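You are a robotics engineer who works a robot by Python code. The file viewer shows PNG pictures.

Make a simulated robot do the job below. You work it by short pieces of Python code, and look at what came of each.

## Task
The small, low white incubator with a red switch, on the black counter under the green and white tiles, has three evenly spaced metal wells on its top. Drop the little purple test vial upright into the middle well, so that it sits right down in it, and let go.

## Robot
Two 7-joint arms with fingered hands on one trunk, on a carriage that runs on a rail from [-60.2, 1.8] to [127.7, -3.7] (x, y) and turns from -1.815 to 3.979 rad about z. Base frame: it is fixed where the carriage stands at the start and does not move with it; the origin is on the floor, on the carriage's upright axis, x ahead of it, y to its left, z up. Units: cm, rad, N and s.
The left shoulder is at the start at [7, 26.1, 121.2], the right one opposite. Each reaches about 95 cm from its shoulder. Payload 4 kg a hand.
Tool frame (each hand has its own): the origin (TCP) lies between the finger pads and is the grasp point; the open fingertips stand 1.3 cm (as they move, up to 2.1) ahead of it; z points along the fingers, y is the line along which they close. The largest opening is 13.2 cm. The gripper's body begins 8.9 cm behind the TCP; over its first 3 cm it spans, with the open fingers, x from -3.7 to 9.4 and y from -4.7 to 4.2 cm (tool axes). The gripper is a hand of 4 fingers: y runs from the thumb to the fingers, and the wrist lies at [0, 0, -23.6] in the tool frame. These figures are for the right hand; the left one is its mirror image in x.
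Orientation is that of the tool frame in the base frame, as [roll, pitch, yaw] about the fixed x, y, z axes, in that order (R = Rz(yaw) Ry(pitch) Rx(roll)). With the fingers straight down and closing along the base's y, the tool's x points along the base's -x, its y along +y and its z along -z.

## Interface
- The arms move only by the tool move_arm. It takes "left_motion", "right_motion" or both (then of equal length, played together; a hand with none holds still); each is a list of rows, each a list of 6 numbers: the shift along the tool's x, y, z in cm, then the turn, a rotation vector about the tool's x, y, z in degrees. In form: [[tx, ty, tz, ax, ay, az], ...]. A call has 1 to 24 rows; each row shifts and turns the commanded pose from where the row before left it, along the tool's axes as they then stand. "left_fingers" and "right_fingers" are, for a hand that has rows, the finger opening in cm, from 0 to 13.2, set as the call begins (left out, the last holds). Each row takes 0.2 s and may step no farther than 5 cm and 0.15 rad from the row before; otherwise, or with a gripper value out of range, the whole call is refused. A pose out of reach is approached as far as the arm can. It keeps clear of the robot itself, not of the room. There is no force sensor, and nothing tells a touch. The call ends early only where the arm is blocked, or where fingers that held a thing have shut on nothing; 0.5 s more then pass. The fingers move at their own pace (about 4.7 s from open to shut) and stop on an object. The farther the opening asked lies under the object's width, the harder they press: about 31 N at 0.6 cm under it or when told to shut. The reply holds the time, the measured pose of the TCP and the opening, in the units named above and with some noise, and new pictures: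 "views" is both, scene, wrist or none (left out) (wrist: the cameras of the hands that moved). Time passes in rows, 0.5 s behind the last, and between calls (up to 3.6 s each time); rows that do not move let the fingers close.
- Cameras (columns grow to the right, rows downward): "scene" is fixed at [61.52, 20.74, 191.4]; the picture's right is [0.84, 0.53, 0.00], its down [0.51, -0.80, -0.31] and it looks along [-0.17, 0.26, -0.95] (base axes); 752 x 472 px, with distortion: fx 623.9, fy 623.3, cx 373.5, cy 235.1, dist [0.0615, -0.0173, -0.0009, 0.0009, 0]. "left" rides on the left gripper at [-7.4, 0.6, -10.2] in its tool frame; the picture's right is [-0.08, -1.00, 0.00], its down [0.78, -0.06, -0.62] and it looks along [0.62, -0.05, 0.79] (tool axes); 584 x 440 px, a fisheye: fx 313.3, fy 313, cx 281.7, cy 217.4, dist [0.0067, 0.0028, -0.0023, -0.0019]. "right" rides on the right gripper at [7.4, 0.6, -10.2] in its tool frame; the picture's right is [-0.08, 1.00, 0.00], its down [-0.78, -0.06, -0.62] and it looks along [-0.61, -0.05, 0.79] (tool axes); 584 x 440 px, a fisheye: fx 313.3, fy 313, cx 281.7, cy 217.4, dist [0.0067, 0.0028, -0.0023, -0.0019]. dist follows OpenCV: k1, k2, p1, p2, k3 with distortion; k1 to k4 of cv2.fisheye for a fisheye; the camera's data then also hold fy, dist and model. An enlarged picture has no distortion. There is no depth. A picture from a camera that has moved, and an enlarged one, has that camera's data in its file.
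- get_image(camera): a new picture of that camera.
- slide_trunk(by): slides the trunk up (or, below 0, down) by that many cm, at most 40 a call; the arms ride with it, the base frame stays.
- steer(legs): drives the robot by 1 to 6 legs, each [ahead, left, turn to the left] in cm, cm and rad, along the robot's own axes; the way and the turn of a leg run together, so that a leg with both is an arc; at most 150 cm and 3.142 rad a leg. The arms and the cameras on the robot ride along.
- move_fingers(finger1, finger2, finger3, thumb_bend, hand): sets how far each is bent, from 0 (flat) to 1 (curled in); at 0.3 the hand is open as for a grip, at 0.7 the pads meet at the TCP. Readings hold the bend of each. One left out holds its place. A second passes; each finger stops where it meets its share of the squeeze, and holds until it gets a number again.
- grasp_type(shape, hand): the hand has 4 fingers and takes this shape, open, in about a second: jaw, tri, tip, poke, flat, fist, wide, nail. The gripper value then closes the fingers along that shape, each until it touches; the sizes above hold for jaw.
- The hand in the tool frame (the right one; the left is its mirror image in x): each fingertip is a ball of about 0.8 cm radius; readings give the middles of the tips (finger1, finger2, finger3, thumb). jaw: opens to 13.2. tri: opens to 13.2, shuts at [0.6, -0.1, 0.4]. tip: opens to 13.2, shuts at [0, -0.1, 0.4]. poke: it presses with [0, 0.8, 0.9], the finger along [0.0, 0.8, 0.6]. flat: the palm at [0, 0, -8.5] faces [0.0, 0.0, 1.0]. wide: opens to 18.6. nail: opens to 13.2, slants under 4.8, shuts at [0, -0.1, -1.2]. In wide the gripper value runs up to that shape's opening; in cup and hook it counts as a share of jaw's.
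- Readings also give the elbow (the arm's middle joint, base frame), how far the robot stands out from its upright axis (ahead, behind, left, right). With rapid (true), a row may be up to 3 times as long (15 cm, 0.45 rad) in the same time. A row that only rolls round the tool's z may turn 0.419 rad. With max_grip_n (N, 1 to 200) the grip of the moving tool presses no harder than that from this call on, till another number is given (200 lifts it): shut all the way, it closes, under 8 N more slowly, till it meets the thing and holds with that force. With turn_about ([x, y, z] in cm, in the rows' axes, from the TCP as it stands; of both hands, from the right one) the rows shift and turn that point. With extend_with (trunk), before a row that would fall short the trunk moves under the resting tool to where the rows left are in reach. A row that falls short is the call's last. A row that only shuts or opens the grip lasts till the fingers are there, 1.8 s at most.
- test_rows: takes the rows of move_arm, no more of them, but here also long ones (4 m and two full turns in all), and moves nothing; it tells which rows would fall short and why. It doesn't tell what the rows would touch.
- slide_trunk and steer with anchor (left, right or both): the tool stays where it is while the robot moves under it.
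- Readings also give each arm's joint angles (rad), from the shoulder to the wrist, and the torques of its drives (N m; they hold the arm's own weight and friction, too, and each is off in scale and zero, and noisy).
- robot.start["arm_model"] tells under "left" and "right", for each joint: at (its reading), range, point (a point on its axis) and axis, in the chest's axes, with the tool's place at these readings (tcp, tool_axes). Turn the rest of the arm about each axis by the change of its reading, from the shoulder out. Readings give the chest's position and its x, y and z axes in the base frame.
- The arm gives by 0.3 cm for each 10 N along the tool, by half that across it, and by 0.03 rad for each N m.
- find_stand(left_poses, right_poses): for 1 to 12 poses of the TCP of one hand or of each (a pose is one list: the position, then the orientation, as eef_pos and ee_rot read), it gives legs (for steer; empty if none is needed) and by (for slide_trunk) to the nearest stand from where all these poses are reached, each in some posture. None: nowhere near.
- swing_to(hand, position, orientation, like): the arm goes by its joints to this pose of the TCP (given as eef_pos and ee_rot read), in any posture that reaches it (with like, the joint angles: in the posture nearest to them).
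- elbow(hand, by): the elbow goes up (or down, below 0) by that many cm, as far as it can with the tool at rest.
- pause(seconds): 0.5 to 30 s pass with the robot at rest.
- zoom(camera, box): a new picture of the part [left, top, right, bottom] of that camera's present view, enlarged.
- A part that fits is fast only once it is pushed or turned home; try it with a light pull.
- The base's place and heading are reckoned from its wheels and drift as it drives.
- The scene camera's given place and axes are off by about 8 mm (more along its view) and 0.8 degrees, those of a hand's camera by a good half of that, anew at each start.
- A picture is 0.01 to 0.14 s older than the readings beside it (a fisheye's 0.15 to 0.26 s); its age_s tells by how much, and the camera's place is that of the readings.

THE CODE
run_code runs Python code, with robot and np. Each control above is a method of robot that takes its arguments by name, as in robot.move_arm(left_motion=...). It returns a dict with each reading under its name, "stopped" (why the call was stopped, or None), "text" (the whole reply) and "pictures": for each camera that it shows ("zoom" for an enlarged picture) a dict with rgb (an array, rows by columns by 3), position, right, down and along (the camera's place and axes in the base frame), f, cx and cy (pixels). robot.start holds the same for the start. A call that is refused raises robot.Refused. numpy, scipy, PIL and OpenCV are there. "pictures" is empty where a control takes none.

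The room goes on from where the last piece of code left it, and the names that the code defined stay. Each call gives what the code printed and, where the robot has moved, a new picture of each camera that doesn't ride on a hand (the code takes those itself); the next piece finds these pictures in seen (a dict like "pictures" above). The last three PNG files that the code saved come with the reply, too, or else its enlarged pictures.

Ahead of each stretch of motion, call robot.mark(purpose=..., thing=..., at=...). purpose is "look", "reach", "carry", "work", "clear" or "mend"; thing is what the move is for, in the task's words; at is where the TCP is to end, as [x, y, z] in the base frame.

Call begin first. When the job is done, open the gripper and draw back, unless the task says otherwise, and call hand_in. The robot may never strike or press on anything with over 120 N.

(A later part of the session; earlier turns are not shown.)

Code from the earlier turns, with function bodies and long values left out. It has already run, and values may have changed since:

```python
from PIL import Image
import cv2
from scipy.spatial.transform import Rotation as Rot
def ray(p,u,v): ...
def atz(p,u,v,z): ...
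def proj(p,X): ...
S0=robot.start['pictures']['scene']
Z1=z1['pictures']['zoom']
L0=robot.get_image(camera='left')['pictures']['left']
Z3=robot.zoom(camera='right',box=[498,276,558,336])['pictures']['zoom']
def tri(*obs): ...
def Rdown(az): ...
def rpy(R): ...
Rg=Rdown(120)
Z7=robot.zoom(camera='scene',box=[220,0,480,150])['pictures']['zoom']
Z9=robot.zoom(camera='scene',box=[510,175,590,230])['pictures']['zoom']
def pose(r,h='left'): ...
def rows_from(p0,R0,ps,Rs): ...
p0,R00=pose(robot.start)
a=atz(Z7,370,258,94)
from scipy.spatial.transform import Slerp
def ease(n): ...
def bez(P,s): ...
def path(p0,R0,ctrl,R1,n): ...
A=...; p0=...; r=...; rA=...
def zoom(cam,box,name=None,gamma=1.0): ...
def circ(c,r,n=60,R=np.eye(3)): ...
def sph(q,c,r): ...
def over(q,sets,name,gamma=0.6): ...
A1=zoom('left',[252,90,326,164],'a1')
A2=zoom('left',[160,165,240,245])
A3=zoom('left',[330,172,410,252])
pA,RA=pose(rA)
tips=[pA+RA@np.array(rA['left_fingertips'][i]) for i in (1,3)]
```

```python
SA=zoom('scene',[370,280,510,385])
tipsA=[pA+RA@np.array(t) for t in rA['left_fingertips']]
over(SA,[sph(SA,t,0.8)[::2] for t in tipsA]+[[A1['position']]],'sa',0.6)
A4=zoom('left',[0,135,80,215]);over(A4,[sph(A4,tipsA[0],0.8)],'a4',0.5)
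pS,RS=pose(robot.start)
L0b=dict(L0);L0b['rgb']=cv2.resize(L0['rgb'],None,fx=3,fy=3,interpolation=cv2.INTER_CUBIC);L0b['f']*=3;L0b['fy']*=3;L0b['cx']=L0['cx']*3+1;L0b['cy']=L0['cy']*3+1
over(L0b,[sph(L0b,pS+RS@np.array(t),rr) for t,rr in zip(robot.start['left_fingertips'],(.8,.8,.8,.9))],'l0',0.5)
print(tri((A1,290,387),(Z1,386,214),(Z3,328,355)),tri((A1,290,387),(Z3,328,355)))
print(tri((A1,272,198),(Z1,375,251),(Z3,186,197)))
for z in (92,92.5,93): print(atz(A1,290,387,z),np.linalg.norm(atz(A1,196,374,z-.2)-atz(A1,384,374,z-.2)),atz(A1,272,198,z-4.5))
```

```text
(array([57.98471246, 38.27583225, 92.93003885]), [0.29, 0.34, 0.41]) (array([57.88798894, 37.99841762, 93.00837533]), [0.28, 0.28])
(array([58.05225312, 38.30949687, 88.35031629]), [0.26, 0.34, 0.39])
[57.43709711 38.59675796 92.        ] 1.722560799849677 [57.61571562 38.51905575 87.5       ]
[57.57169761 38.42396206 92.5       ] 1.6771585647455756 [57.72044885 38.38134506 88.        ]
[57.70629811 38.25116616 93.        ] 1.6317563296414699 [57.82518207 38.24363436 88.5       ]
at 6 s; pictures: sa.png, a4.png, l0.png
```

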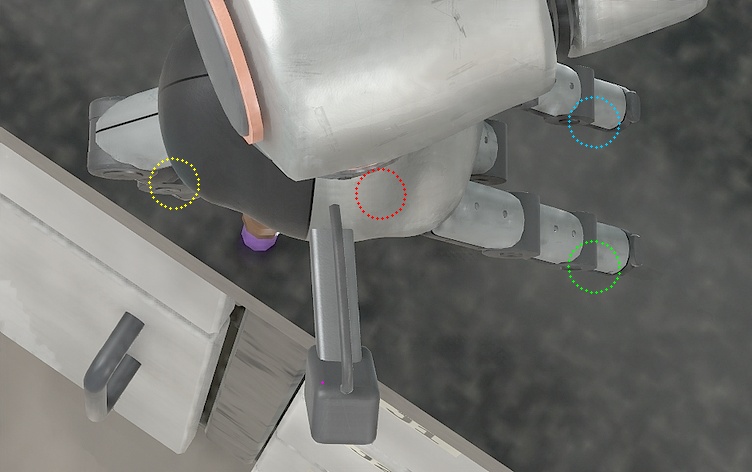

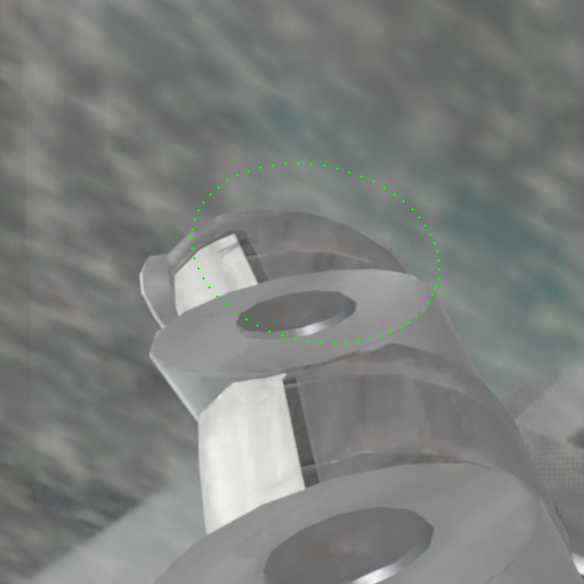

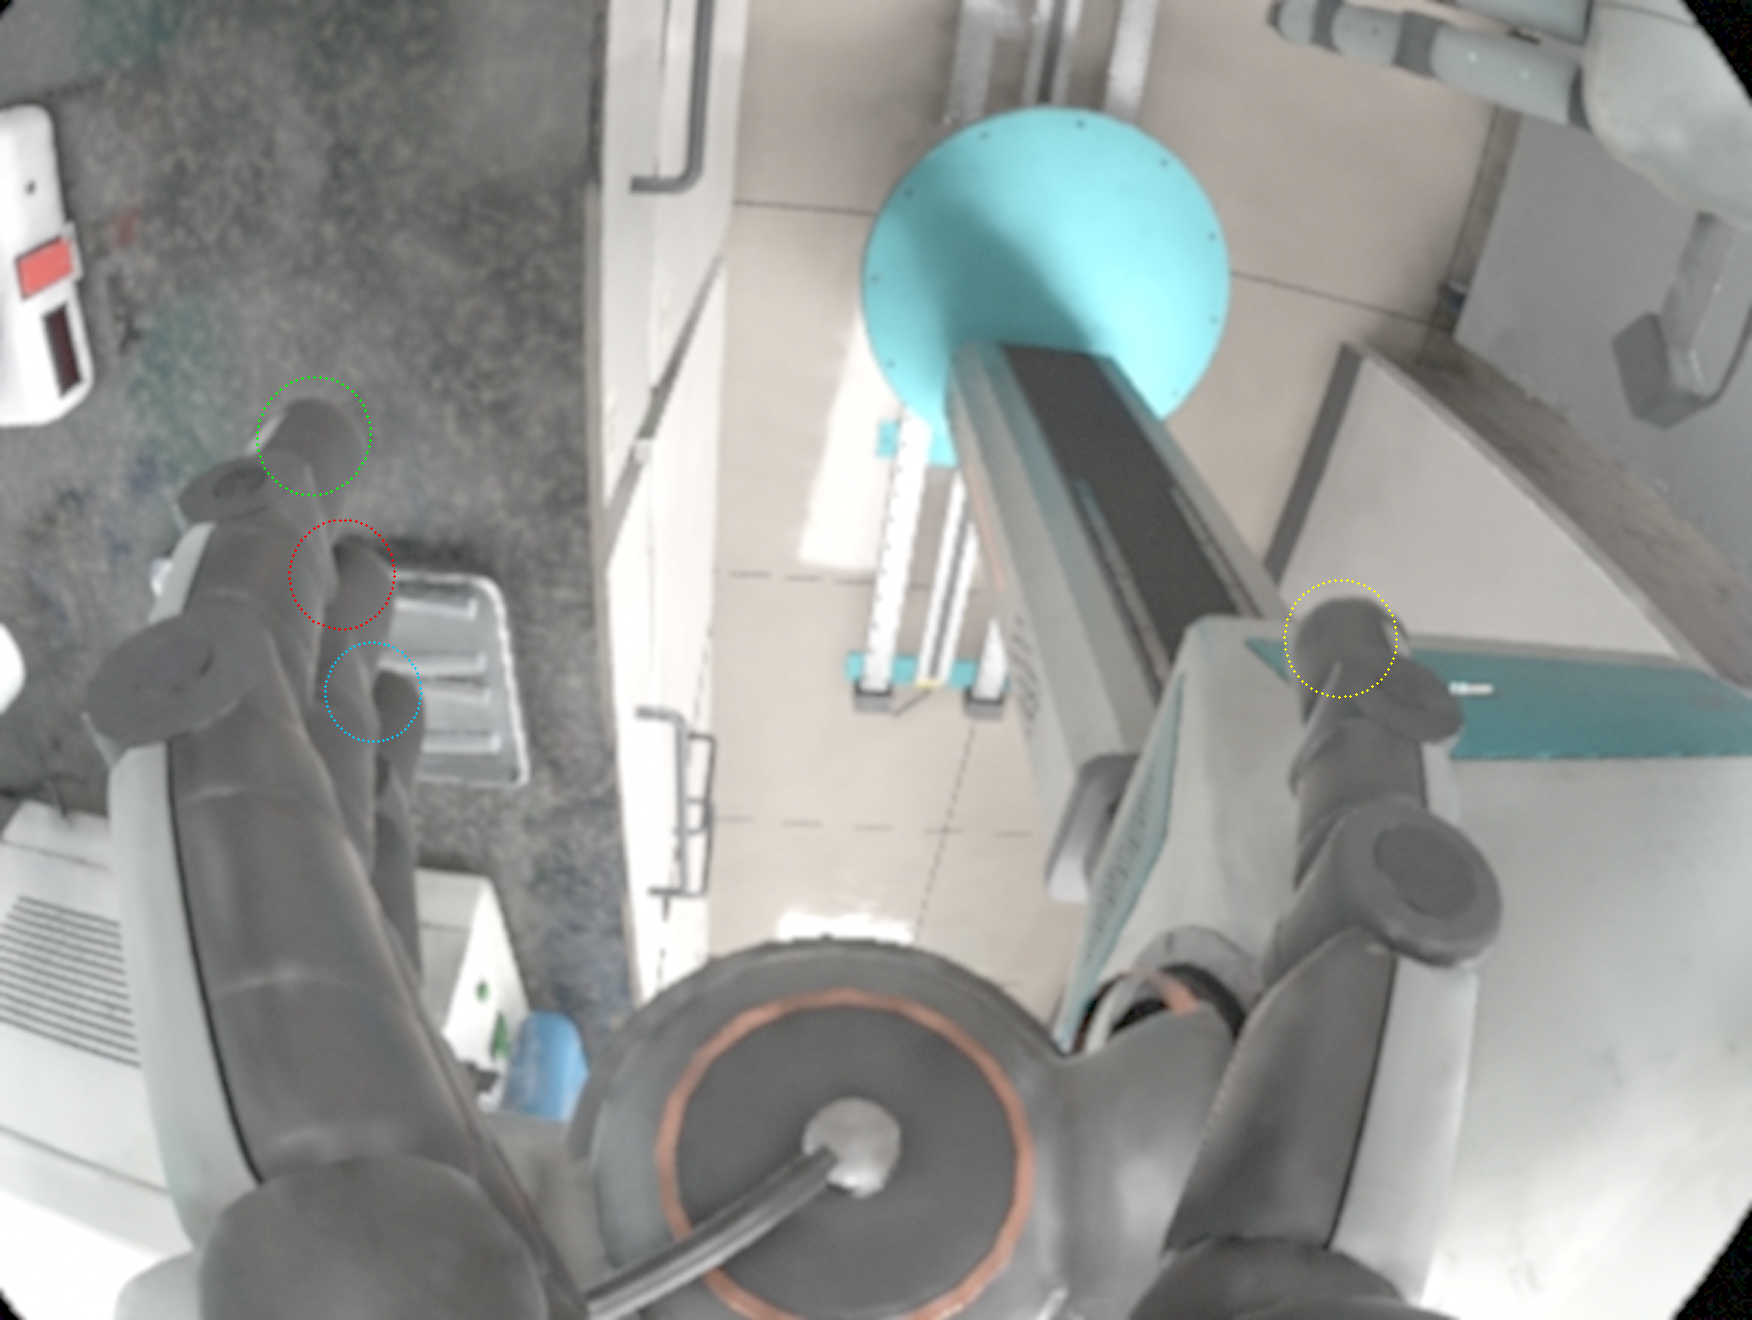

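```python
MOUNT=np.array([-7.37,0.6,-10.15])
def camR(q):
    M=np.c_[q['right'],q['down'],q['along']];U,_,Vt=np.linalg.svd(M);return U@Vt
RC=Rot.from_matrix([RA.T@camR(A),RS.T@camR(L0)]).mean().as_matrix()
def tool(q):
    R=camR(q)@RC.T;return np.array(q['position'])-R@MOUNT,R
p0,R0_=tool(A);print(p0,rpy(R0_))
tgt=np.array([58.03,37.98,93.1])
robot.mark(purpose='reach',thing='purple test vial',at=tgt.tolist())
rB=robot.move_arm(left_motion=path(p0,R0_,[tgt+[0,0,3],tgt],R0_,6),left_fingers=3.2);print(rB['text'])
B=robot.get_image(camera='left')['pictures']['left']
B1=zoom('left',[215,120,355,260],'b1',0.6);print({k:v for k,v in B1.items() if k!='rgb'},tool(B))
SB=zoom('scene',[370,280,510,385],'sb',0.6)
```

```text
[ 58.29079522  38.21453602 100.63093105] [3.140592790308192, -0.0015622129937682416, 2.0936503097481918]
time_s: 7.9
left_eef_pos: [58.12, 37.98, 92.97]
left_ee_rot: [3.137, 0.0, 2.094]
left_opening: 3.07
left_shape: tip
left_bend: [0.04, 0.61, 0.04, 0.61]
left_fingertips: [[-2.29, 9.77, -0.76], [0.02, 2.41, 0.51], [2.36, 9.91, -0.74], [0.01, -2.51, 0.41]]
left_joint angles: [-0.644, 1.89, 0.34, 2.14, -1.527, 1.161, -1.902]
left_joint torques: [10.24, 11.32, 8.34, 0.1, 0.78, -0.04, -0.05]
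left_elbow: [37.18, 60.3, 129.59]
right_eef_pos: [53.23, 4.98, 98.77]
right_ee_rot: [-3.141, 0.0, 3.14]
right_opening: 13.21
right_shape: jaw
right_bend: [0.3, 0.3, 0.3, 0.3]
right_fingertips: [[2.32, 7.37, 0.49], [0.05, 7.41, 0.57], [-2.27, 7.42, 0.5], [-0.12, -7.49, 0.41]]
right_joint angles: [1.45, 0.059, -1.431, 1.888, -1.646, 1.733, -2.897]
right_joint torques: [24.68, -1.27, 9.13, 0.91, 1.09, -0.03, 0.07]
right_elbow: [64.0, -25.73, 117.44]
left joints allow a turn about the tool's z of: [1.047, -4.887]
trunk travel left (down, up): [-69.0, 25.0]
robot x, y, heading: [20.47, -0.44, -0.001]
stands out: [128.8, 101.8, 69.3, 32.7]
chest position: [20.17, -0.64, 121.36]
chest axes: [[1.0, -0.0017, 0.0], [0.0017, 1.0, 0.0], [0.0, 0.0, 1.0]]
{'position': array([ 62.28,  32.02, 103.11]), 'right': array([-0.8237, -0.567 , -0.0049]), 'down': array([-0.4488,  0.6468,  0.6167]), 'along': array([-0.3465,  0.5101, -0.7873]), 'f': 1243.7, 'cx': 277.6, 'cy': 408.8, 'age_s': 0.194} (array([58.12580961, 38.13933999, 92.96131633]), array([[-5.01317998e-01,  8.65243148e-01,  5.87873354e-03],
       [ 8.65262811e-01,  5.01300518e-01,  4.24959465e-03],
       [ 7.29920484e-04,  7.21704778e-03, -9.99973690e-01]]))
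at 8 s; pictures: scene, b1.png, sb.png
```

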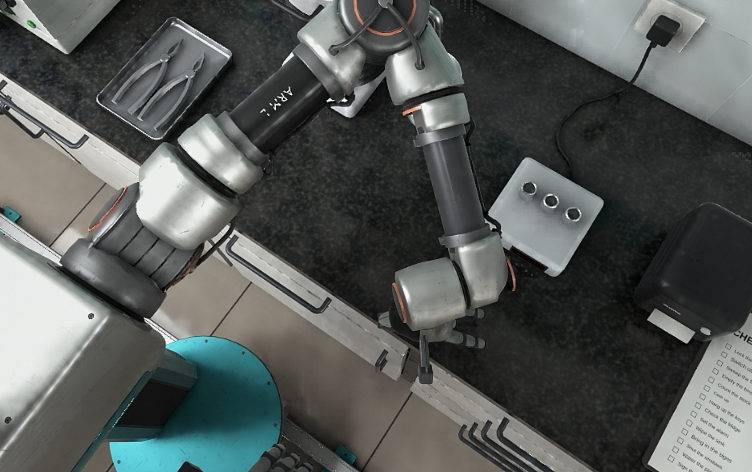

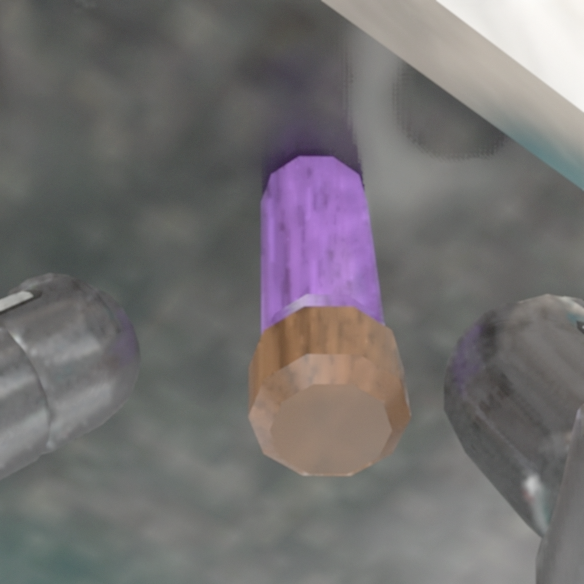

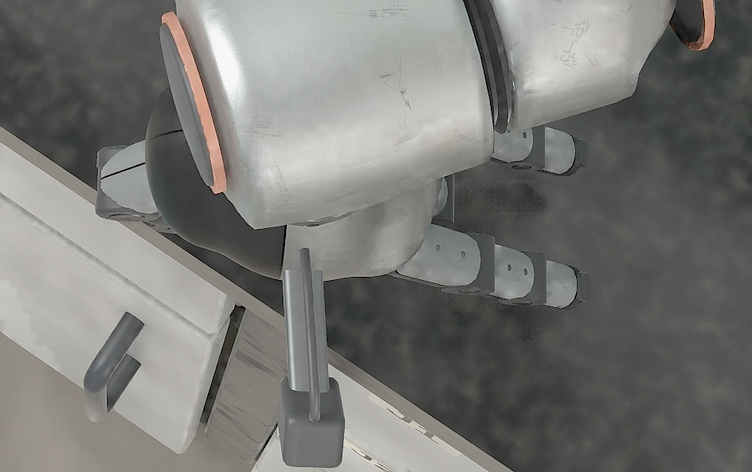

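```python
def corr(q,t=(0,0,0),w=(0,0,0)):
    q=dict(q);M=camR(q);q['position']=np.array(q['position'])+M@np.array(t,float);M=M@Rot.from_rotvec(w).as_matrix()
    q['right'],q['down'],q['along']=M.T;return q
pB,RB=tool(B)
for t,w in (((0,0,0),(0,0,0)),((-0.1,-0.25,0),(0,0,0)),((-0.05,-0.15,0),(0.0075,-0.004,0))):
    a,b=corr(A1,t,w),corr(B1,t,w)
    T,e=tri((a,290,387),(b,331,428));F,e2=tri((a,272,198),(b,314,203))
    print(T.round(2),e,F.round(2),e2,'tool',(RB.T@(T-pB)).round(2),(RB.T@(F-pB)).round(2))
    for z in (92.8,93.0,93.2,93.4):
        print('  ',z,np.linalg.norm(atz(a,196,374,z-.2)-atz(a,384,374,z-.2)).round(3),np.linalg.norm(atz(b,248,413,z-.2)-atz(b,411,413,z-.2)).round(3),(RB.T@(atz(b,331,428,z)-pB)).round(2))
b=corr(B1,(-0.1,-0.25,0));T,e=tri((corr(A1,(-0.1,-0.25,0)),290,387),(b,331,428))
tp=[pB+RB@np.array(rB['left_fingertips'][i]) for i in (1,3)]
over(b,[sph(b,tp[0],.8),sph(b,tp[1],.92),circ(T-[0,0,.2],.8),circ(T-[0,0,1.1],.8),circ(T-[0,0,4.55],.66)],'b1')
```

```text
[57.95 37.74 94.25] [0.12, 0.12] [58.09 37.68 90.25] [0.12, 0.12] tool [-0.25 -0.34 -1.29] [-0.38 -0.28  2.71]
   92.8 1.65 1.754 [ 0.89 -0.64  0.16]
   93.0 1.632 1.72 [ 0.73 -0.61 -0.04]
   93.2 1.614 1.687 [ 0.57 -0.59 -0.24]
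   93.4 1.596 1.653 [ 0.41 -0.57 -0.44]
[58.14 37.64 94.09] [0.12, 0.12] [58.29 37.58 90.1 ] [0.12, 0.12] tool [-0.44 -0.23 -1.14] [-0.57 -0.16  2.86]
   92.8 1.636 1.728 [ 0.58 -0.51  0.16]
   93.0 1.618 1.694 [ 0.42 -0.48 -0.04]
   93.2 1.6 1.661 [ 0.26 -0.46 -0.24]
   93.4 1.582 1.628 [ 0.1  -0.43 -0.44]
[58.22 37.55 94.26] [0.13, 0.13] [58.41 37.45 90.4 ] [0.13, 0.13] tool [-0.55 -0.21 -1.3 ] [-0.74 -0.12  2.56]
   92.8 1.636 1.727 [ 0.58 -0.5   0.16]
   93.0 1.618 1.694 [ 0.42 -0.48 -0.04]
   93.2 1.6 1.661 [ 0.27 -0.46 -0.24]
   93.4 1.582 1.628 [ 0.11 -0.44 -0.44]
at 8 s; pictures: b1.png
```

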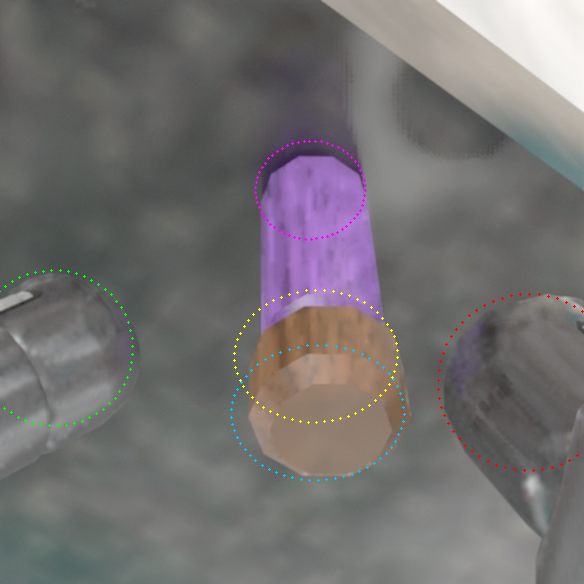

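```python
B2=zoom('left',[262,180,326,244],'b2',0.7)
B3=zoom('left',[140,10,420,290]);B4=zoom('left',[190,240,390,440])
def projN(q,X):
    X=X-np.array(q['position']);c=X@camR(q)
    if q.get('dist') is not None:
        K=np.array([[q['f'],0,q['cx']],[0,q.get('fy',q['f']),q['cy']],[0,0,1.]])
        f=cv2.projectPoints if q['model']=='radial' else cv2.fisheye.projectPoints
        return f(c.reshape(-1,1,3),np.zeros(3),np.zeros(3),K,np.array(q['dist']))[0].reshape(-1,2)
    return np.c_[q['cx']+q['f']*c[:,0]/c[:,2],q['cy']+q['f']*c[:,1]/c[:,2]]
def rect(q,z,x0=42,x1=72,y0=32,y1=62,s=20):
    xs,ys=np.meshgrid(x0+np.arange((x1-x0)*s)/s,y1-np.arange((y1-y0)*s)/s)
    uv=projN(q,np.c_[xs.ravel(),ys.ravel(),np.full(xs.size,z)]).astype('float32')
    return cv2.remap(q['rgb'],uv[:,0].reshape(xs.shape),uv[:,1].reshape(xs.shape),cv2.INTER_LINEAR)
def hp(im):
    g=np.log(im.mean(2).astype('float32')+5);return cv2.GaussianBlur(g,(0,0),2)-cv2.GaussianBlur(g,(0,0),10)
c0=(-0.1,-0.25,0)
ims=[rect(S0,89),rect(Z1,89),rect(corr(A,c0),89),rect(corr(B,c0),89)]
out=np.vstack([np.hstack([hp(i) for i in ims[:2]]),np.hstack([hp(i) for i in ims[2:]])])
Image.fromarray(np.clip(128+out*500,0,255).astype('uint8')).save('rect.png')
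```

```text
at 8 s; pictures: b2.png, rect.png
```

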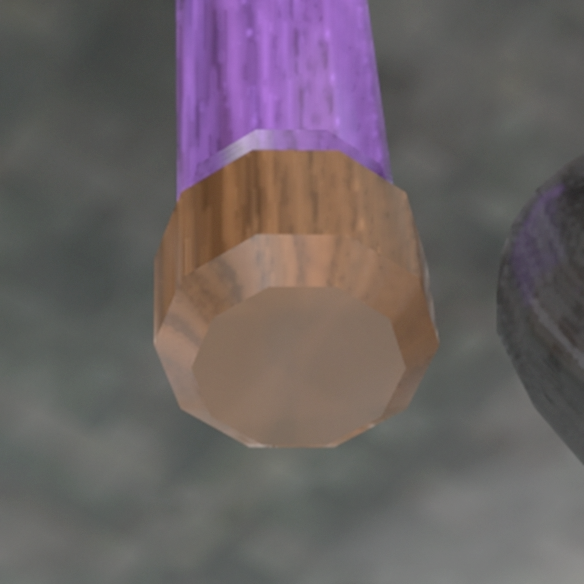

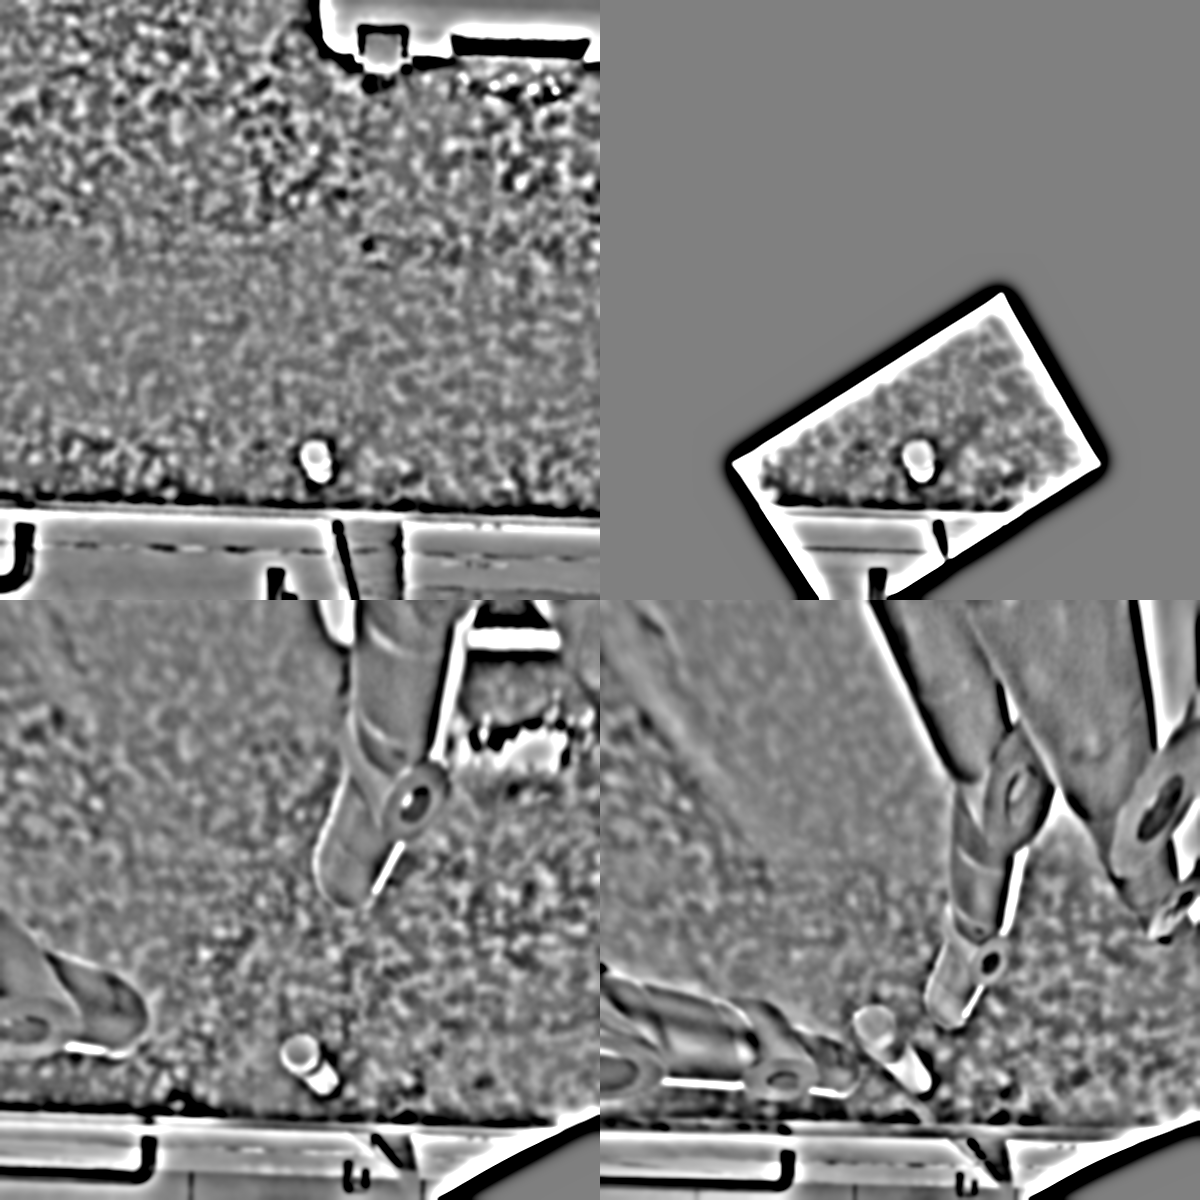

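```python
from scipy.optimize import least_squares
def match(qa,qb,z,ca=(0,0,0),cb=(0,0,0),box=(30,85,32,70),s=20,hw=36,sr=30,thr=0.6,step=30,ymin=38.3):
    x0,x1,y0,y1=box;a_=corr(qa,ca);b_=corr(qb,cb)
    ra,rb=rect(a_,z,*box,s),rect(b_,z,*box,s);ha,hb=hp(ra),hp(rb);out=[]
    for j in range(hw+sr,ha.shape[0]-hw-sr,step):
        for i in range(hw+sr,ha.shape[1]-hw-sr,step):
            if y1-j/s<ymin: continue
            t=ha[j-hw:j+hw+1,i-hw:i+hw+1]
            if np.abs(t).max()>0.55 or t.std()<0.01 or ra[j-hw:j+hw+1,i-hw:i+hw+1].mean()>110: continue
            m=cv2.matchTemplate(hb[j-hw-sr:j+hw+sr+1,i-hw-sr:i+hw+sr+1],t,cv2.TM_CCOEFF_NORMED)
            _,mx,_,(u,v)=cv2.minMaxLoc(m)
            if mx<thr or min(u,v)==0 or max(u,v)==2*sr: continue
            du=.5*(m[v,u-1]-m[v,u+1])/(m[v,u-1]-2*mx+m[v,u+1]);dv=.5*(m[v-1,u]-m[v+1,u])/(m[v-1,u]-2*mx+m[v+1,u])
            Xa=np.array([x0+i/s,y1-j/s,z]);Xb=Xa+[(u+du-sr)/s,-(v+dv-sr)/s,0]
            da=(Xa-a_['position'])@camR(a_);db=(Xb-b_['position'])@camR(b_)
            out.append(np.r_[da/np.linalg.norm(da),db/np.linalg.norm(db)])
    return np.array(out)
S1=seen['scene']
M={('A','B'):match(A,B,89.3,c0,c0),('S','A'):match(S0,A,89.3,(0,0,0),c0),('S','B'):match(S0,B,89.3,(0,0,0),c0),('S','L0'):match(S0,L0,89.3,(0,0,0),c0,box=(0,40,32,70),thr=0.5)}
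print({k:len(v) for k,v in M.items()})
views={'S':S0,'A':A,'B':B,'L0':L0}
def cdir(q,u,v): return ray(q,u,v)[1]@camR(q)
tipobs=[(np.array([0,3.29,0.48]),cdir(A2,352,283)),(np.array([0,-3.47,0.36]),cdir(A3,246,297)),
        (np.array([0,2.37,0.5]),cdir(B1,62,351)),(np.array([0,-2.51,0.4]),cdir(B1,531,385)),
        (np.array([-2.3,7.4,0.5]),cdir(L0b,313,456)),(np.array([0,-7.6,0.4]),cdir(L0b,1350,654))]
topobs={'S':cdir(Z1,386,214),'A':cdir(A1,290,387),'B':cdir(B2,299,370)}
names=['A','B','L0']
def cams(x):
    C={'S':corr(S0,x[0:3],x[3:6])}
    for k,n in enumerate(names):
        q=corr(views[n],x[6:9]+x[18+6*k:21+6*k],x[9:12]+x[21+6*k:24+6*k])
        if n=='L0': q['position']=q['position']+[x[16],x[17],0]
        C[n]=q
    return {n:(q['position'],camR(q)) for n,q in C.items()}
def hit(c,d,z):
    D=d@c[1].T;return c[0]+D*((z-c[0][2])/D[...,2])[...,None]
def res(x):
    C=cams(x);r=[x[0:3]/[.6,.6,1.2],x[3:6]/0.01,x[6:9]/0.35,x[9:12]/0.006,x[16:18]/[.3,.1]]
    for k in range(len(names)): r+=[x[18+6*k:21+6*k]/0.08,x[21+6*k:24+6*k]/0.0015]
    for (a,b),m in M.items():
        if len(m): r.append(((hit(C[a],m[:,:3],x[12])-hit(C[b],m[:,3:],x[12]))[:,:2]/0.06).ravel())
    Rm=RC@Rot.from_rotvec(x[9:12]).as_matrix();pm=MOUNT+RC@x[6:9]
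    for X,d in tipobs: r.append(np.cross(X-pm,Rm@d)/0.08)
    for n,d in topobs.items(): r.append(np.cross(x[13:16]-C[n][0],C[n][1]@d)/0.025)
    return np.concatenate(r)
x=np.zeros(18+6*len(names));x[12]=89.3;x[13:16]=[58.1,37.8,93.8]
sol=least_squares(res,x,loss='soft_l1');x=sol.x;sd=np.sqrt(np.diag(np.linalg.inv(sol.jac.T@sol.jac)))
np.set_printoptions(precision=3,suppress=True,linewidth=150)
print(x[:18],sd[:18],x[18:].reshape(-1,6),np.median(np.abs(sol.fun)),sep='\n')
C=cams(x);Rm=RC@Rot.from_rotvec(x[9:12]).as_matrix();pm=MOUNT+RC@x[6:9]
Rt=C['B'][1]@Rm.T;pt=C['B'][0]-Rt@pm
print('tool',pt,rpy(Rt),'top in tool',Rt.T@(x[13:16]-pt))
print('foot',hit(C['B'],cdir(B1,314,203),x[12]),hit(C['A'],cdir(A1,272,198),x[12]),hit(C['S'],cdir(Z1,375,251),x[12]))
for n,q,a,b in (('S',Z1,(346,217),(425,217)),('A',A1,(196,374),(384,374)),('B',B2,(153,341),(439,340))):
    print(n,np.linalg.norm(hit(C[n],cdir(q,*a),x[15]-.25)-hit(C[n],cdir(q,*b),x[15]-.25)))
```

```text
{('A', 'B'): 208, ('S', 'A'): 331, ('S', 'B'): 150, ('S', 'L0'): 228}
[ 0.497  0.153  1.209 -0.006 -0.008 -0.001 -0.315 -0.332  0.113 -0.003  0.013  0.01  89.16  58.001 37.747 93.9    0.204  0.021]
[0.323 0.33  0.506 0.003 0.003 0.003 0.054 0.04  0.103 0.002 0.003 0.003 0.166 0.091 0.103 0.168 0.24  0.096]
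[[ 0.016  0.144 -0.125  0.     0.008 -0.005]
 [ 0.008 -0.019 -0.003 -0.002 -0.     0.003]
 [-0.013 -0.095  0.082  0.001 -0.001  0.   ]]
0.17639329205797102
tool [58.116 38.14  92.969] [3.136386058595529, -0.0028106348576626417, 2.093434196118211] top in tool [-0.281 -0.291 -0.933]
foot [57.864 37.901 89.16 ] [57.891 37.849 89.16 ] [58.058 37.792 89.16 ]
S 1.555908635820608
A 1.5487917395272148
B 1.5411571231896644
at 8 s; pictures: none, as the robot has not moved
```

```python
T=x[13:16].copy()
def h_at(q,c,u,v,rad):
    D=c[1]@cdir(q,u,v);n=Rt[:,0];s=((T-rad*n-c[0])@n)/(D@n);return (c[0]+s*D)[2]-T[2]
print(h_at(B2,C['B'],293,234,.737),h_at(B2,C['B'],289,150,.737),h_at(B2,C['B'],288,130,.61),h_at(B1,C['B'],314,155,.61))
d=np.array([-0.25,-0.33,-0.66])
robot.mark(purpose='reach',thing='purple test vial',at=(pt+Rt@d).tolist())
rC=robot.move_arm(left_motion=[list(d*.6)+[0,0,0],list(d*.4)+[0,0,0]]);print(rC['left_eef_pos'],rC['left_ee_rot'],rC['left_fingertips'])
Cq=robot.get_image(camera='left')['pictures']['left'];print(tool(Cq))
C1=zoom('left',[215,120,355,260]);C2=zoom('left',[250,170,314,234],'c2',0.7)
def intool(q,pm=None,Rm_=None):
    q=dict(q);q['position']=PM if pm is None else pm;q['right'],q['down'],q['along']=(RM if Rm_ is None else Rm_).T;return q
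PM,RM=pm.copy(),Rm.copy()
c=intool(C1)
over(c,[sph(c,np.array([0,2.37,.5]),.8),sph(c,np.array([0,-2.51,.4]),.92),circ([0,0,0],.775),circ([0,0,.9],.775),circ([0,0,4.3],.64)],'c1')
```

```text
-0.238374962862963 -1.0257103742667226 -1.4235018998438278 -4.4401251038443235
[57.84, 37.78, 93.57] [3.137, 0.0, 2.094] [[-2.29, 9.77, -0.76], [0.02, 2.41, 0.51], [2.36, 9.91, -0.74], [0.01, -2.51, 0.41]]
(array([57.961, 37.811, 93.548]), array([[-0.501,  0.866,  0.005],
       [ 0.866,  0.501,  0.003],
       [ 0.   ,  0.006, -1.   ]]))
at 9 s; pictures: scene, c2.png, c1.png
```

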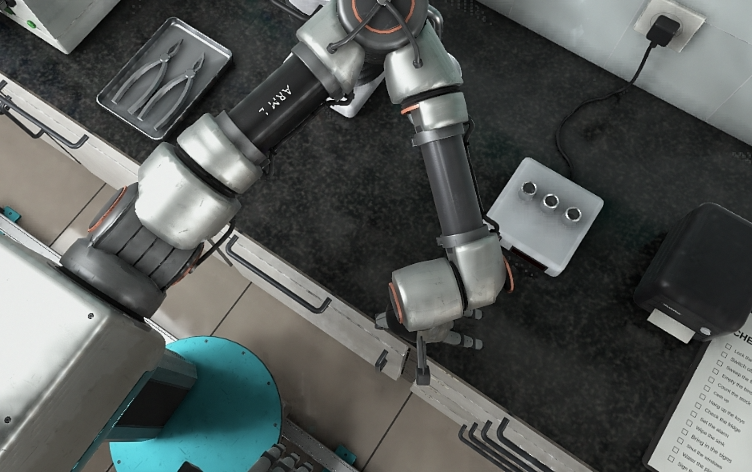

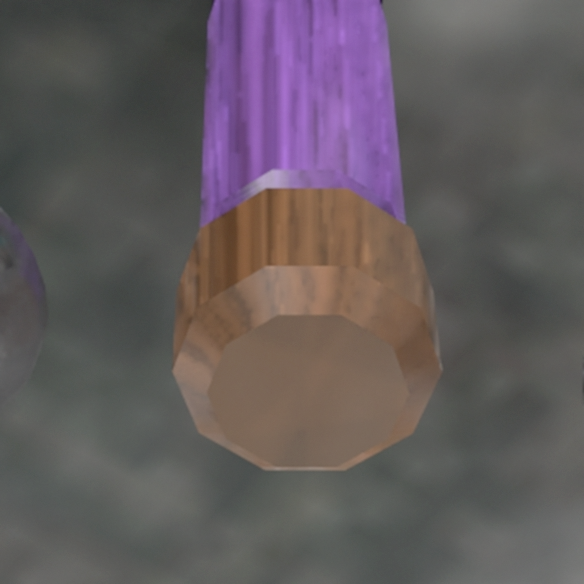

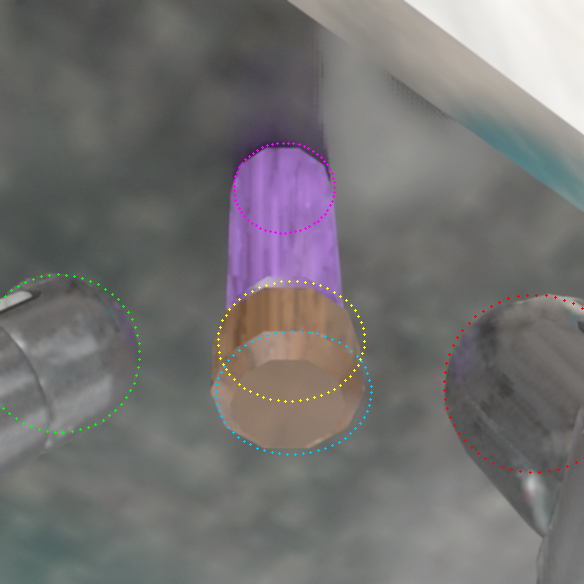

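```python
rD=robot.move_arm(left_motion=[[0,0,0,0,0,0]],left_fingers=0,max_grip_n=6);print(rD['text'])
D1=zoom('left',[215,120,355,260]);c=intool(D1)
over(c,[sph(c,np.array(rD['left_fingertips'][1]),.8),sph(c,np.array(rD['left_fingertips'][3]),.92),circ([0,0,0],.775),circ([0,0,.9],.775),circ([0,0,4.3],.64)],'d1')
W0=zoom('scene',[510,175,590,230],'w0')
```

```text
time_s: 10.5
left_eef_pos: [57.84, 37.76, 93.59]
left_ee_rot: [3.139, 0.0, 2.094]
left_opening: 1.26
left_shape: tip
left_bend: [0.12, 0.67, 0.13, 0.66]
left_fingertips: [[-2.27, 9.05, -0.28], [-0.03, 1.27, 0.48], [2.31, 9.12, -0.24], [0.02, -1.54, 0.27]]
left_joint angles: [-0.628, 1.894, 0.346, 2.154, -1.517, 1.175, -1.89]
left_joint torques: [9.7, 11.89, 8.56, -0.71, 0.87, -0.08, -0.01]
left_elbow: [37.33, 60.44, 130.05]
right_eef_pos: [53.23, 4.98, 98.77]
right_ee_rot: [-3.141, 0.0, 3.14]
right_opening: 13.21
right_shape: jaw
right_bend: [0.3, 0.3, 0.3, 0.3]
right_fingertips: [[2.32, 7.37, 0.49], [0.05, 7.41, 0.57], [-2.27, 7.42, 0.5], [-0.12, -7.49, 0.41]]
right_joint angles: [1.45, 0.059, -1.431, 1.888, -1.646, 1.733, -2.897]
right_joint torques: [24.62, -2.06, 9.82, 0.92, 1.14, -0.02, 0.11]
right_elbow: [64.0, -25.73, 117.44]
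left joints allow a turn about the tool's z of: [1.047, -4.887]
trunk travel left (down, up): [-69.0, 25.0]
robot x, y, heading: [20.47, -0.44, -0.001]
stands out: [128.8, 101.8, 69.2, 32.7]
chest position: [20.16, -0.63, 121.36]
chest axes: [[1.0, -0.0017, 0.0], [0.0017, 1.0, 0.0], [0.0, 0.0, 1.0]]
at 10 s; pictures: scene, d1.png, w0.png
```

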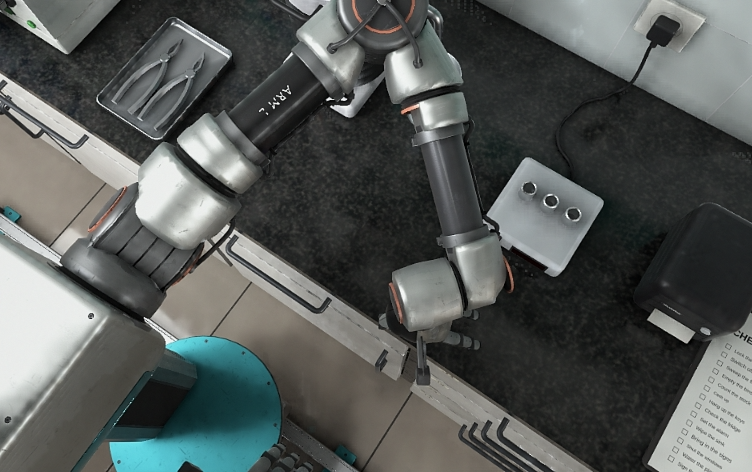

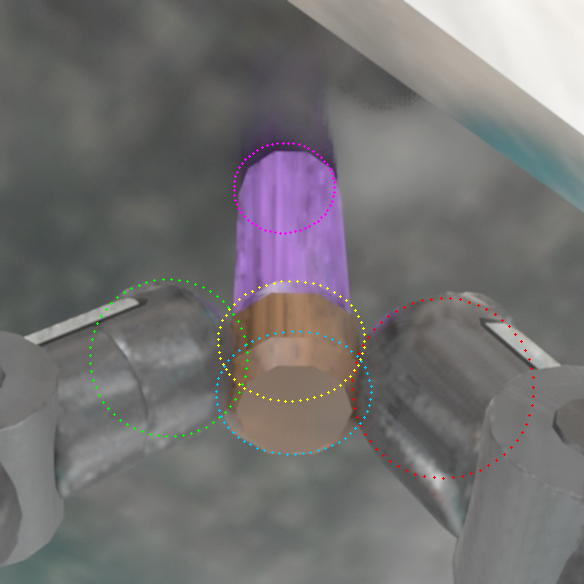

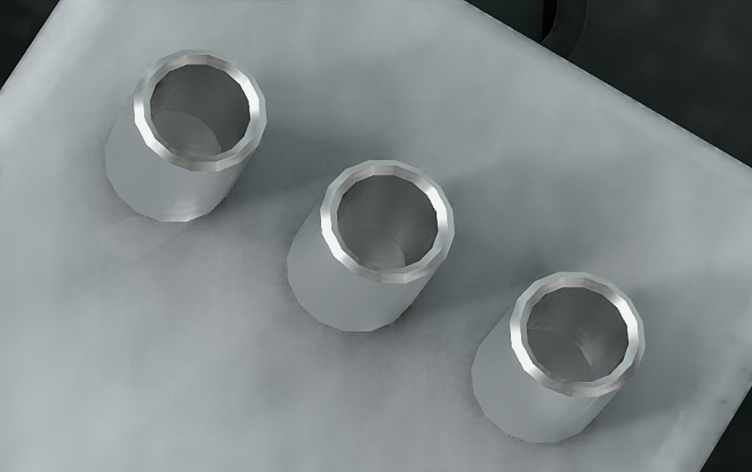

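```python
Wm=hit(C['S'],cdir(Z9,388,221),97.5);print(Wm)
p0=np.array([57.9,37.8,93.6]);R0_=Rot.from_euler('xyz',[3.140,0,2.094]).as_matrix()
tgt=np.array([Wm[0],Wm[1],105.0])
rows=path(p0,R0_,[p0+[0,0,8],p0+[0,1,16],tgt+[-0.5,-2,4],tgt],R0_,16)
print(np.linalg.norm(np.array(rows)[:,:3],axis=1));t=robot.test_rows(left_motion=rows);print(t['text'])
if 'every row is in reach' in t['text']:
    robot.mark(purpose='carry',thing='purple test vial to the middle well',at=tgt.tolist())
    rE=robot.move_arm(left_motion=rows);print(rE['text'])
```

```text
[65.803 65.755 97.5  ]
[0.359 1.013 1.558 1.98  2.312 2.671 3.177 3.786 4.286 4.439 4.114 3.35  2.347 1.388 0.683 0.209]
every row is in reach
left fingertips at the last pose, as now bent (base frame): [[74.8, 68.2, 105.3], [66.9, 66.3, 104.5], [72.5, 72.2, 105.3], [64.5, 64.9, 104.7]]
time_s: 14.1
left_eef_pos: [65.73, 65.81, 105.09]
left_ee_rot: [-3.14, 0.001, 2.093]
left_opening: 0.0
left_shape: tip
left_bend: [0.01, 0.7, 0.02, 0.7]
left_fingertips: [[-2.3, 10.41, -1.22], [0.04, 0.59, 0.69], [2.29, 10.26, -1.14], [0.05, -0.99, 0.37]]
left_joint angles: [-0.342, 1.759, 0.311, 1.288, -1.389, 1.585, -2.84]
left_joint torques: [9.51, 20.01, 9.87, -1.3, 1.02, -0.16, -0.05]
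left_elbow: [32.91, 62.03, 127.54]
right_eef_pos: [53.23, 4.98, 98.78]
right_ee_rot: [-3.141, 0.0, 3.14]
right_opening: 13.21
right_shape: jaw
right_bend: [0.3, 0.3, 0.3, 0.3]
right_fingertips: [[2.32, 7.37, 0.49], [0.05, 7.41, 0.57], [-2.27, 7.42, 0.5], [-0.12, -7.49, 0.41]]
right_joint angles: [1.452, 0.059, -1.429, 1.888, -1.642, 1.735, -2.897]
right_joint torques: [24.53, -1.52, 9.25, 0.69, 1.09, 0.03, 0.08]
right_elbow: [64.12, -25.81, 117.26]
left joints allow a turn about the tool's z of: [0.175, -5.934]
trunk travel left (down, up): [-68.9, 25.1]
robot x, y, heading: [20.47, -0.44, -0.001]
stands out: [128.8, 101.8, 77.1, 32.7]
chest position: [20.28, -0.71, 121.23]
chest axes: [[1.0, -0.0017, 0.0001], [0.0017, 1.0, 0.0], [-0.0001, 0.0, 1.0]]
stopped in row 16 (left hand): the held thing left the tool; the commanded pose is now the measured one
at 14 s; pictures: scene
```

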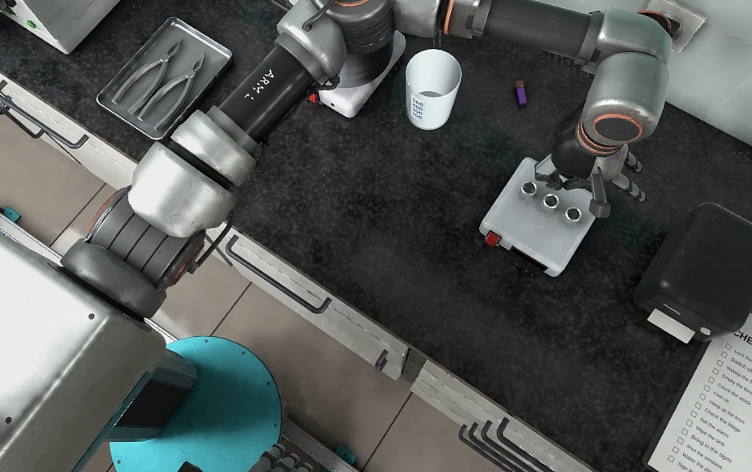

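```python
E=robot.get_image(camera='left')['pictures']['left'];print(tool(E))
Image.fromarray(E['rgb']).resize((1168,880),Image.LANCZOS).save('e.png')
E1=zoom('left',[205,90,365,250],'e1',0.8)
SE=zoom('scene',[480,140,640,250],'se',0.8)
```

```text
(array([ 65.8  ,  65.755, 104.962]), array([[-0.499,  0.866,  0.003],
       [ 0.866,  0.499, -0.001],
       [-0.002,  0.002, -1.   ]]))
at 14 s; pictures: e.png, e1.png, se.png
```

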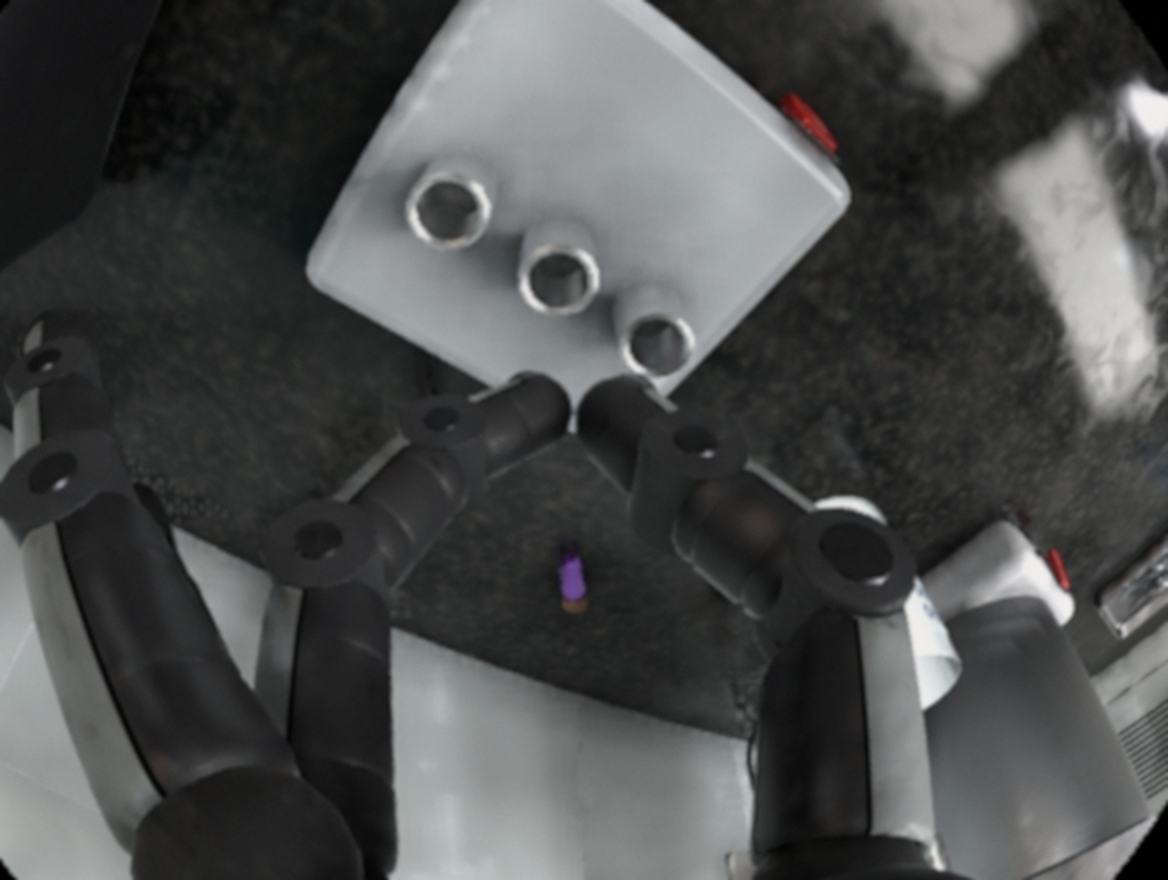

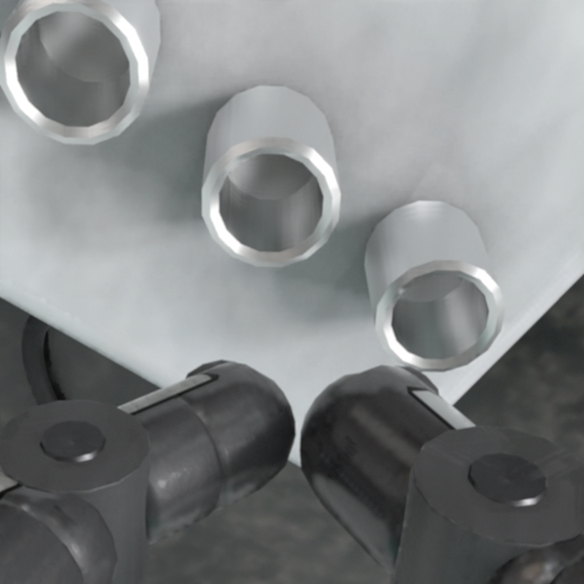

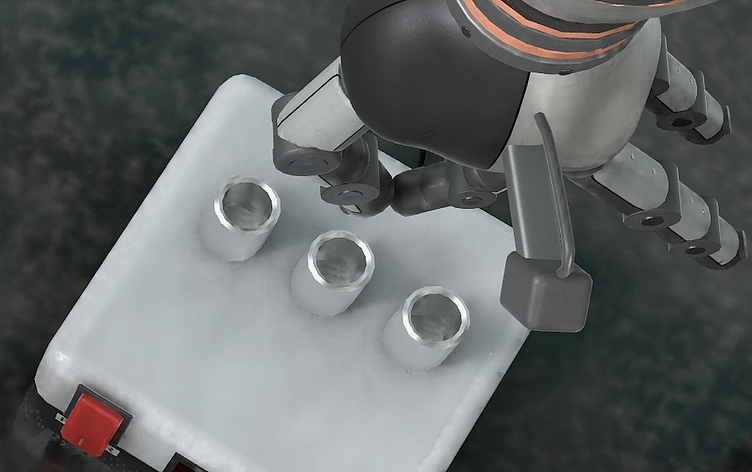

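```python
XS=x.copy()
def cs(q): return corr(q,XS[0:3],XS[3:6])
def cl(q): return corr(q,XS[6:9],XS[9:12])
V1=zoom('scene',[480,68,560,122],'v1',0.7)
V2=zoom('left',[254,258,318,322],'v2',0.7)
V3=zoom('scene',[380,0,752,230],'v3',0.6)
S2=seen['scene']
print(atz(cs(S2),521,95,89.9),atz(cl(E),286,292,89.9))
print('wall',atz(cs(S0),480,0,89.16),atz(cs(S0),751,145,89.16),atz(cl(E),200,314,89.16),atz(cl(E),370,369,89.16))
print('beaker foot front',atz(cs(S0),428,129,89.16),[atz(cs(S0),434,73,z) for z in (99,101,103)])
print('printer',atz(cs(S0),634,297,90),atz(cs(S0),705,203,100))
```

```text
[52.02  84.597 89.9  ] [51.676 85.238 89.9  ]
wall [35.508 98.846 89.16 ] [90.195 97.064 89.16 ] [58.409 97.561 89.16 ] [21.396 98.497 89.16 ]
beaker foot front [41.204 70.278 89.16 ] [array([38.722, 74.862, 99.   ]), array([ 39.229,  73.685, 101.   ]), array([ 39.735,  72.509, 103.   ])]
printer [84.96  61.565 90.   ] [ 85.231  76.385 100.   ]
at 14 s; pictures: v1.png, v2.png, v3.png
```

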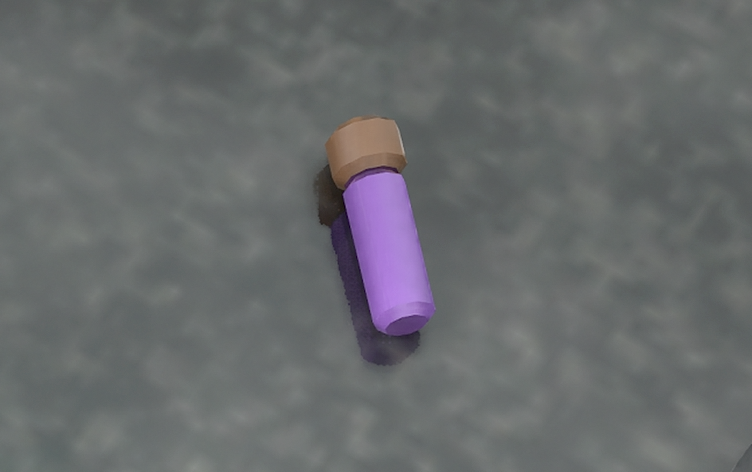

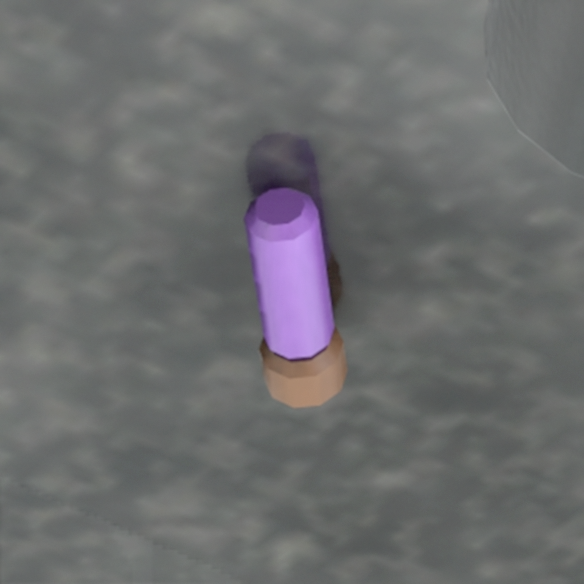

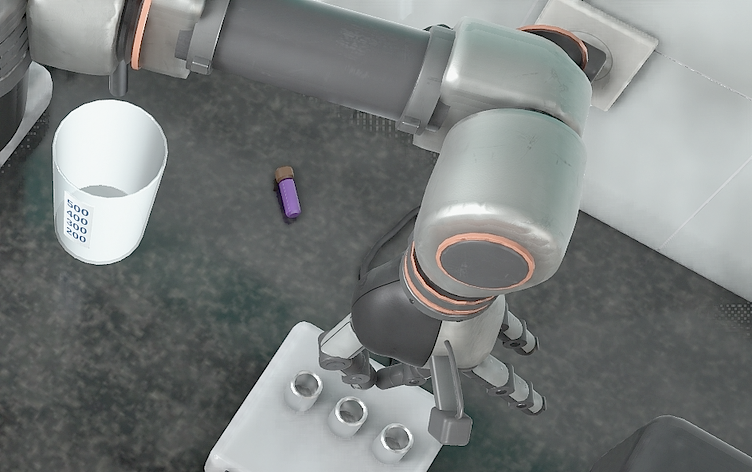

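```python
N1=zoom('left',[235,160,340,265],'n1',0.5)
N2=zoom('scene',[538,166,588,197],'n2',0.5)
N3=zoom('scene',[605,145,665,205],'n3',0.5)
```

```text
at 14 s; pictures: n1.png, n2.png, n3.png
```

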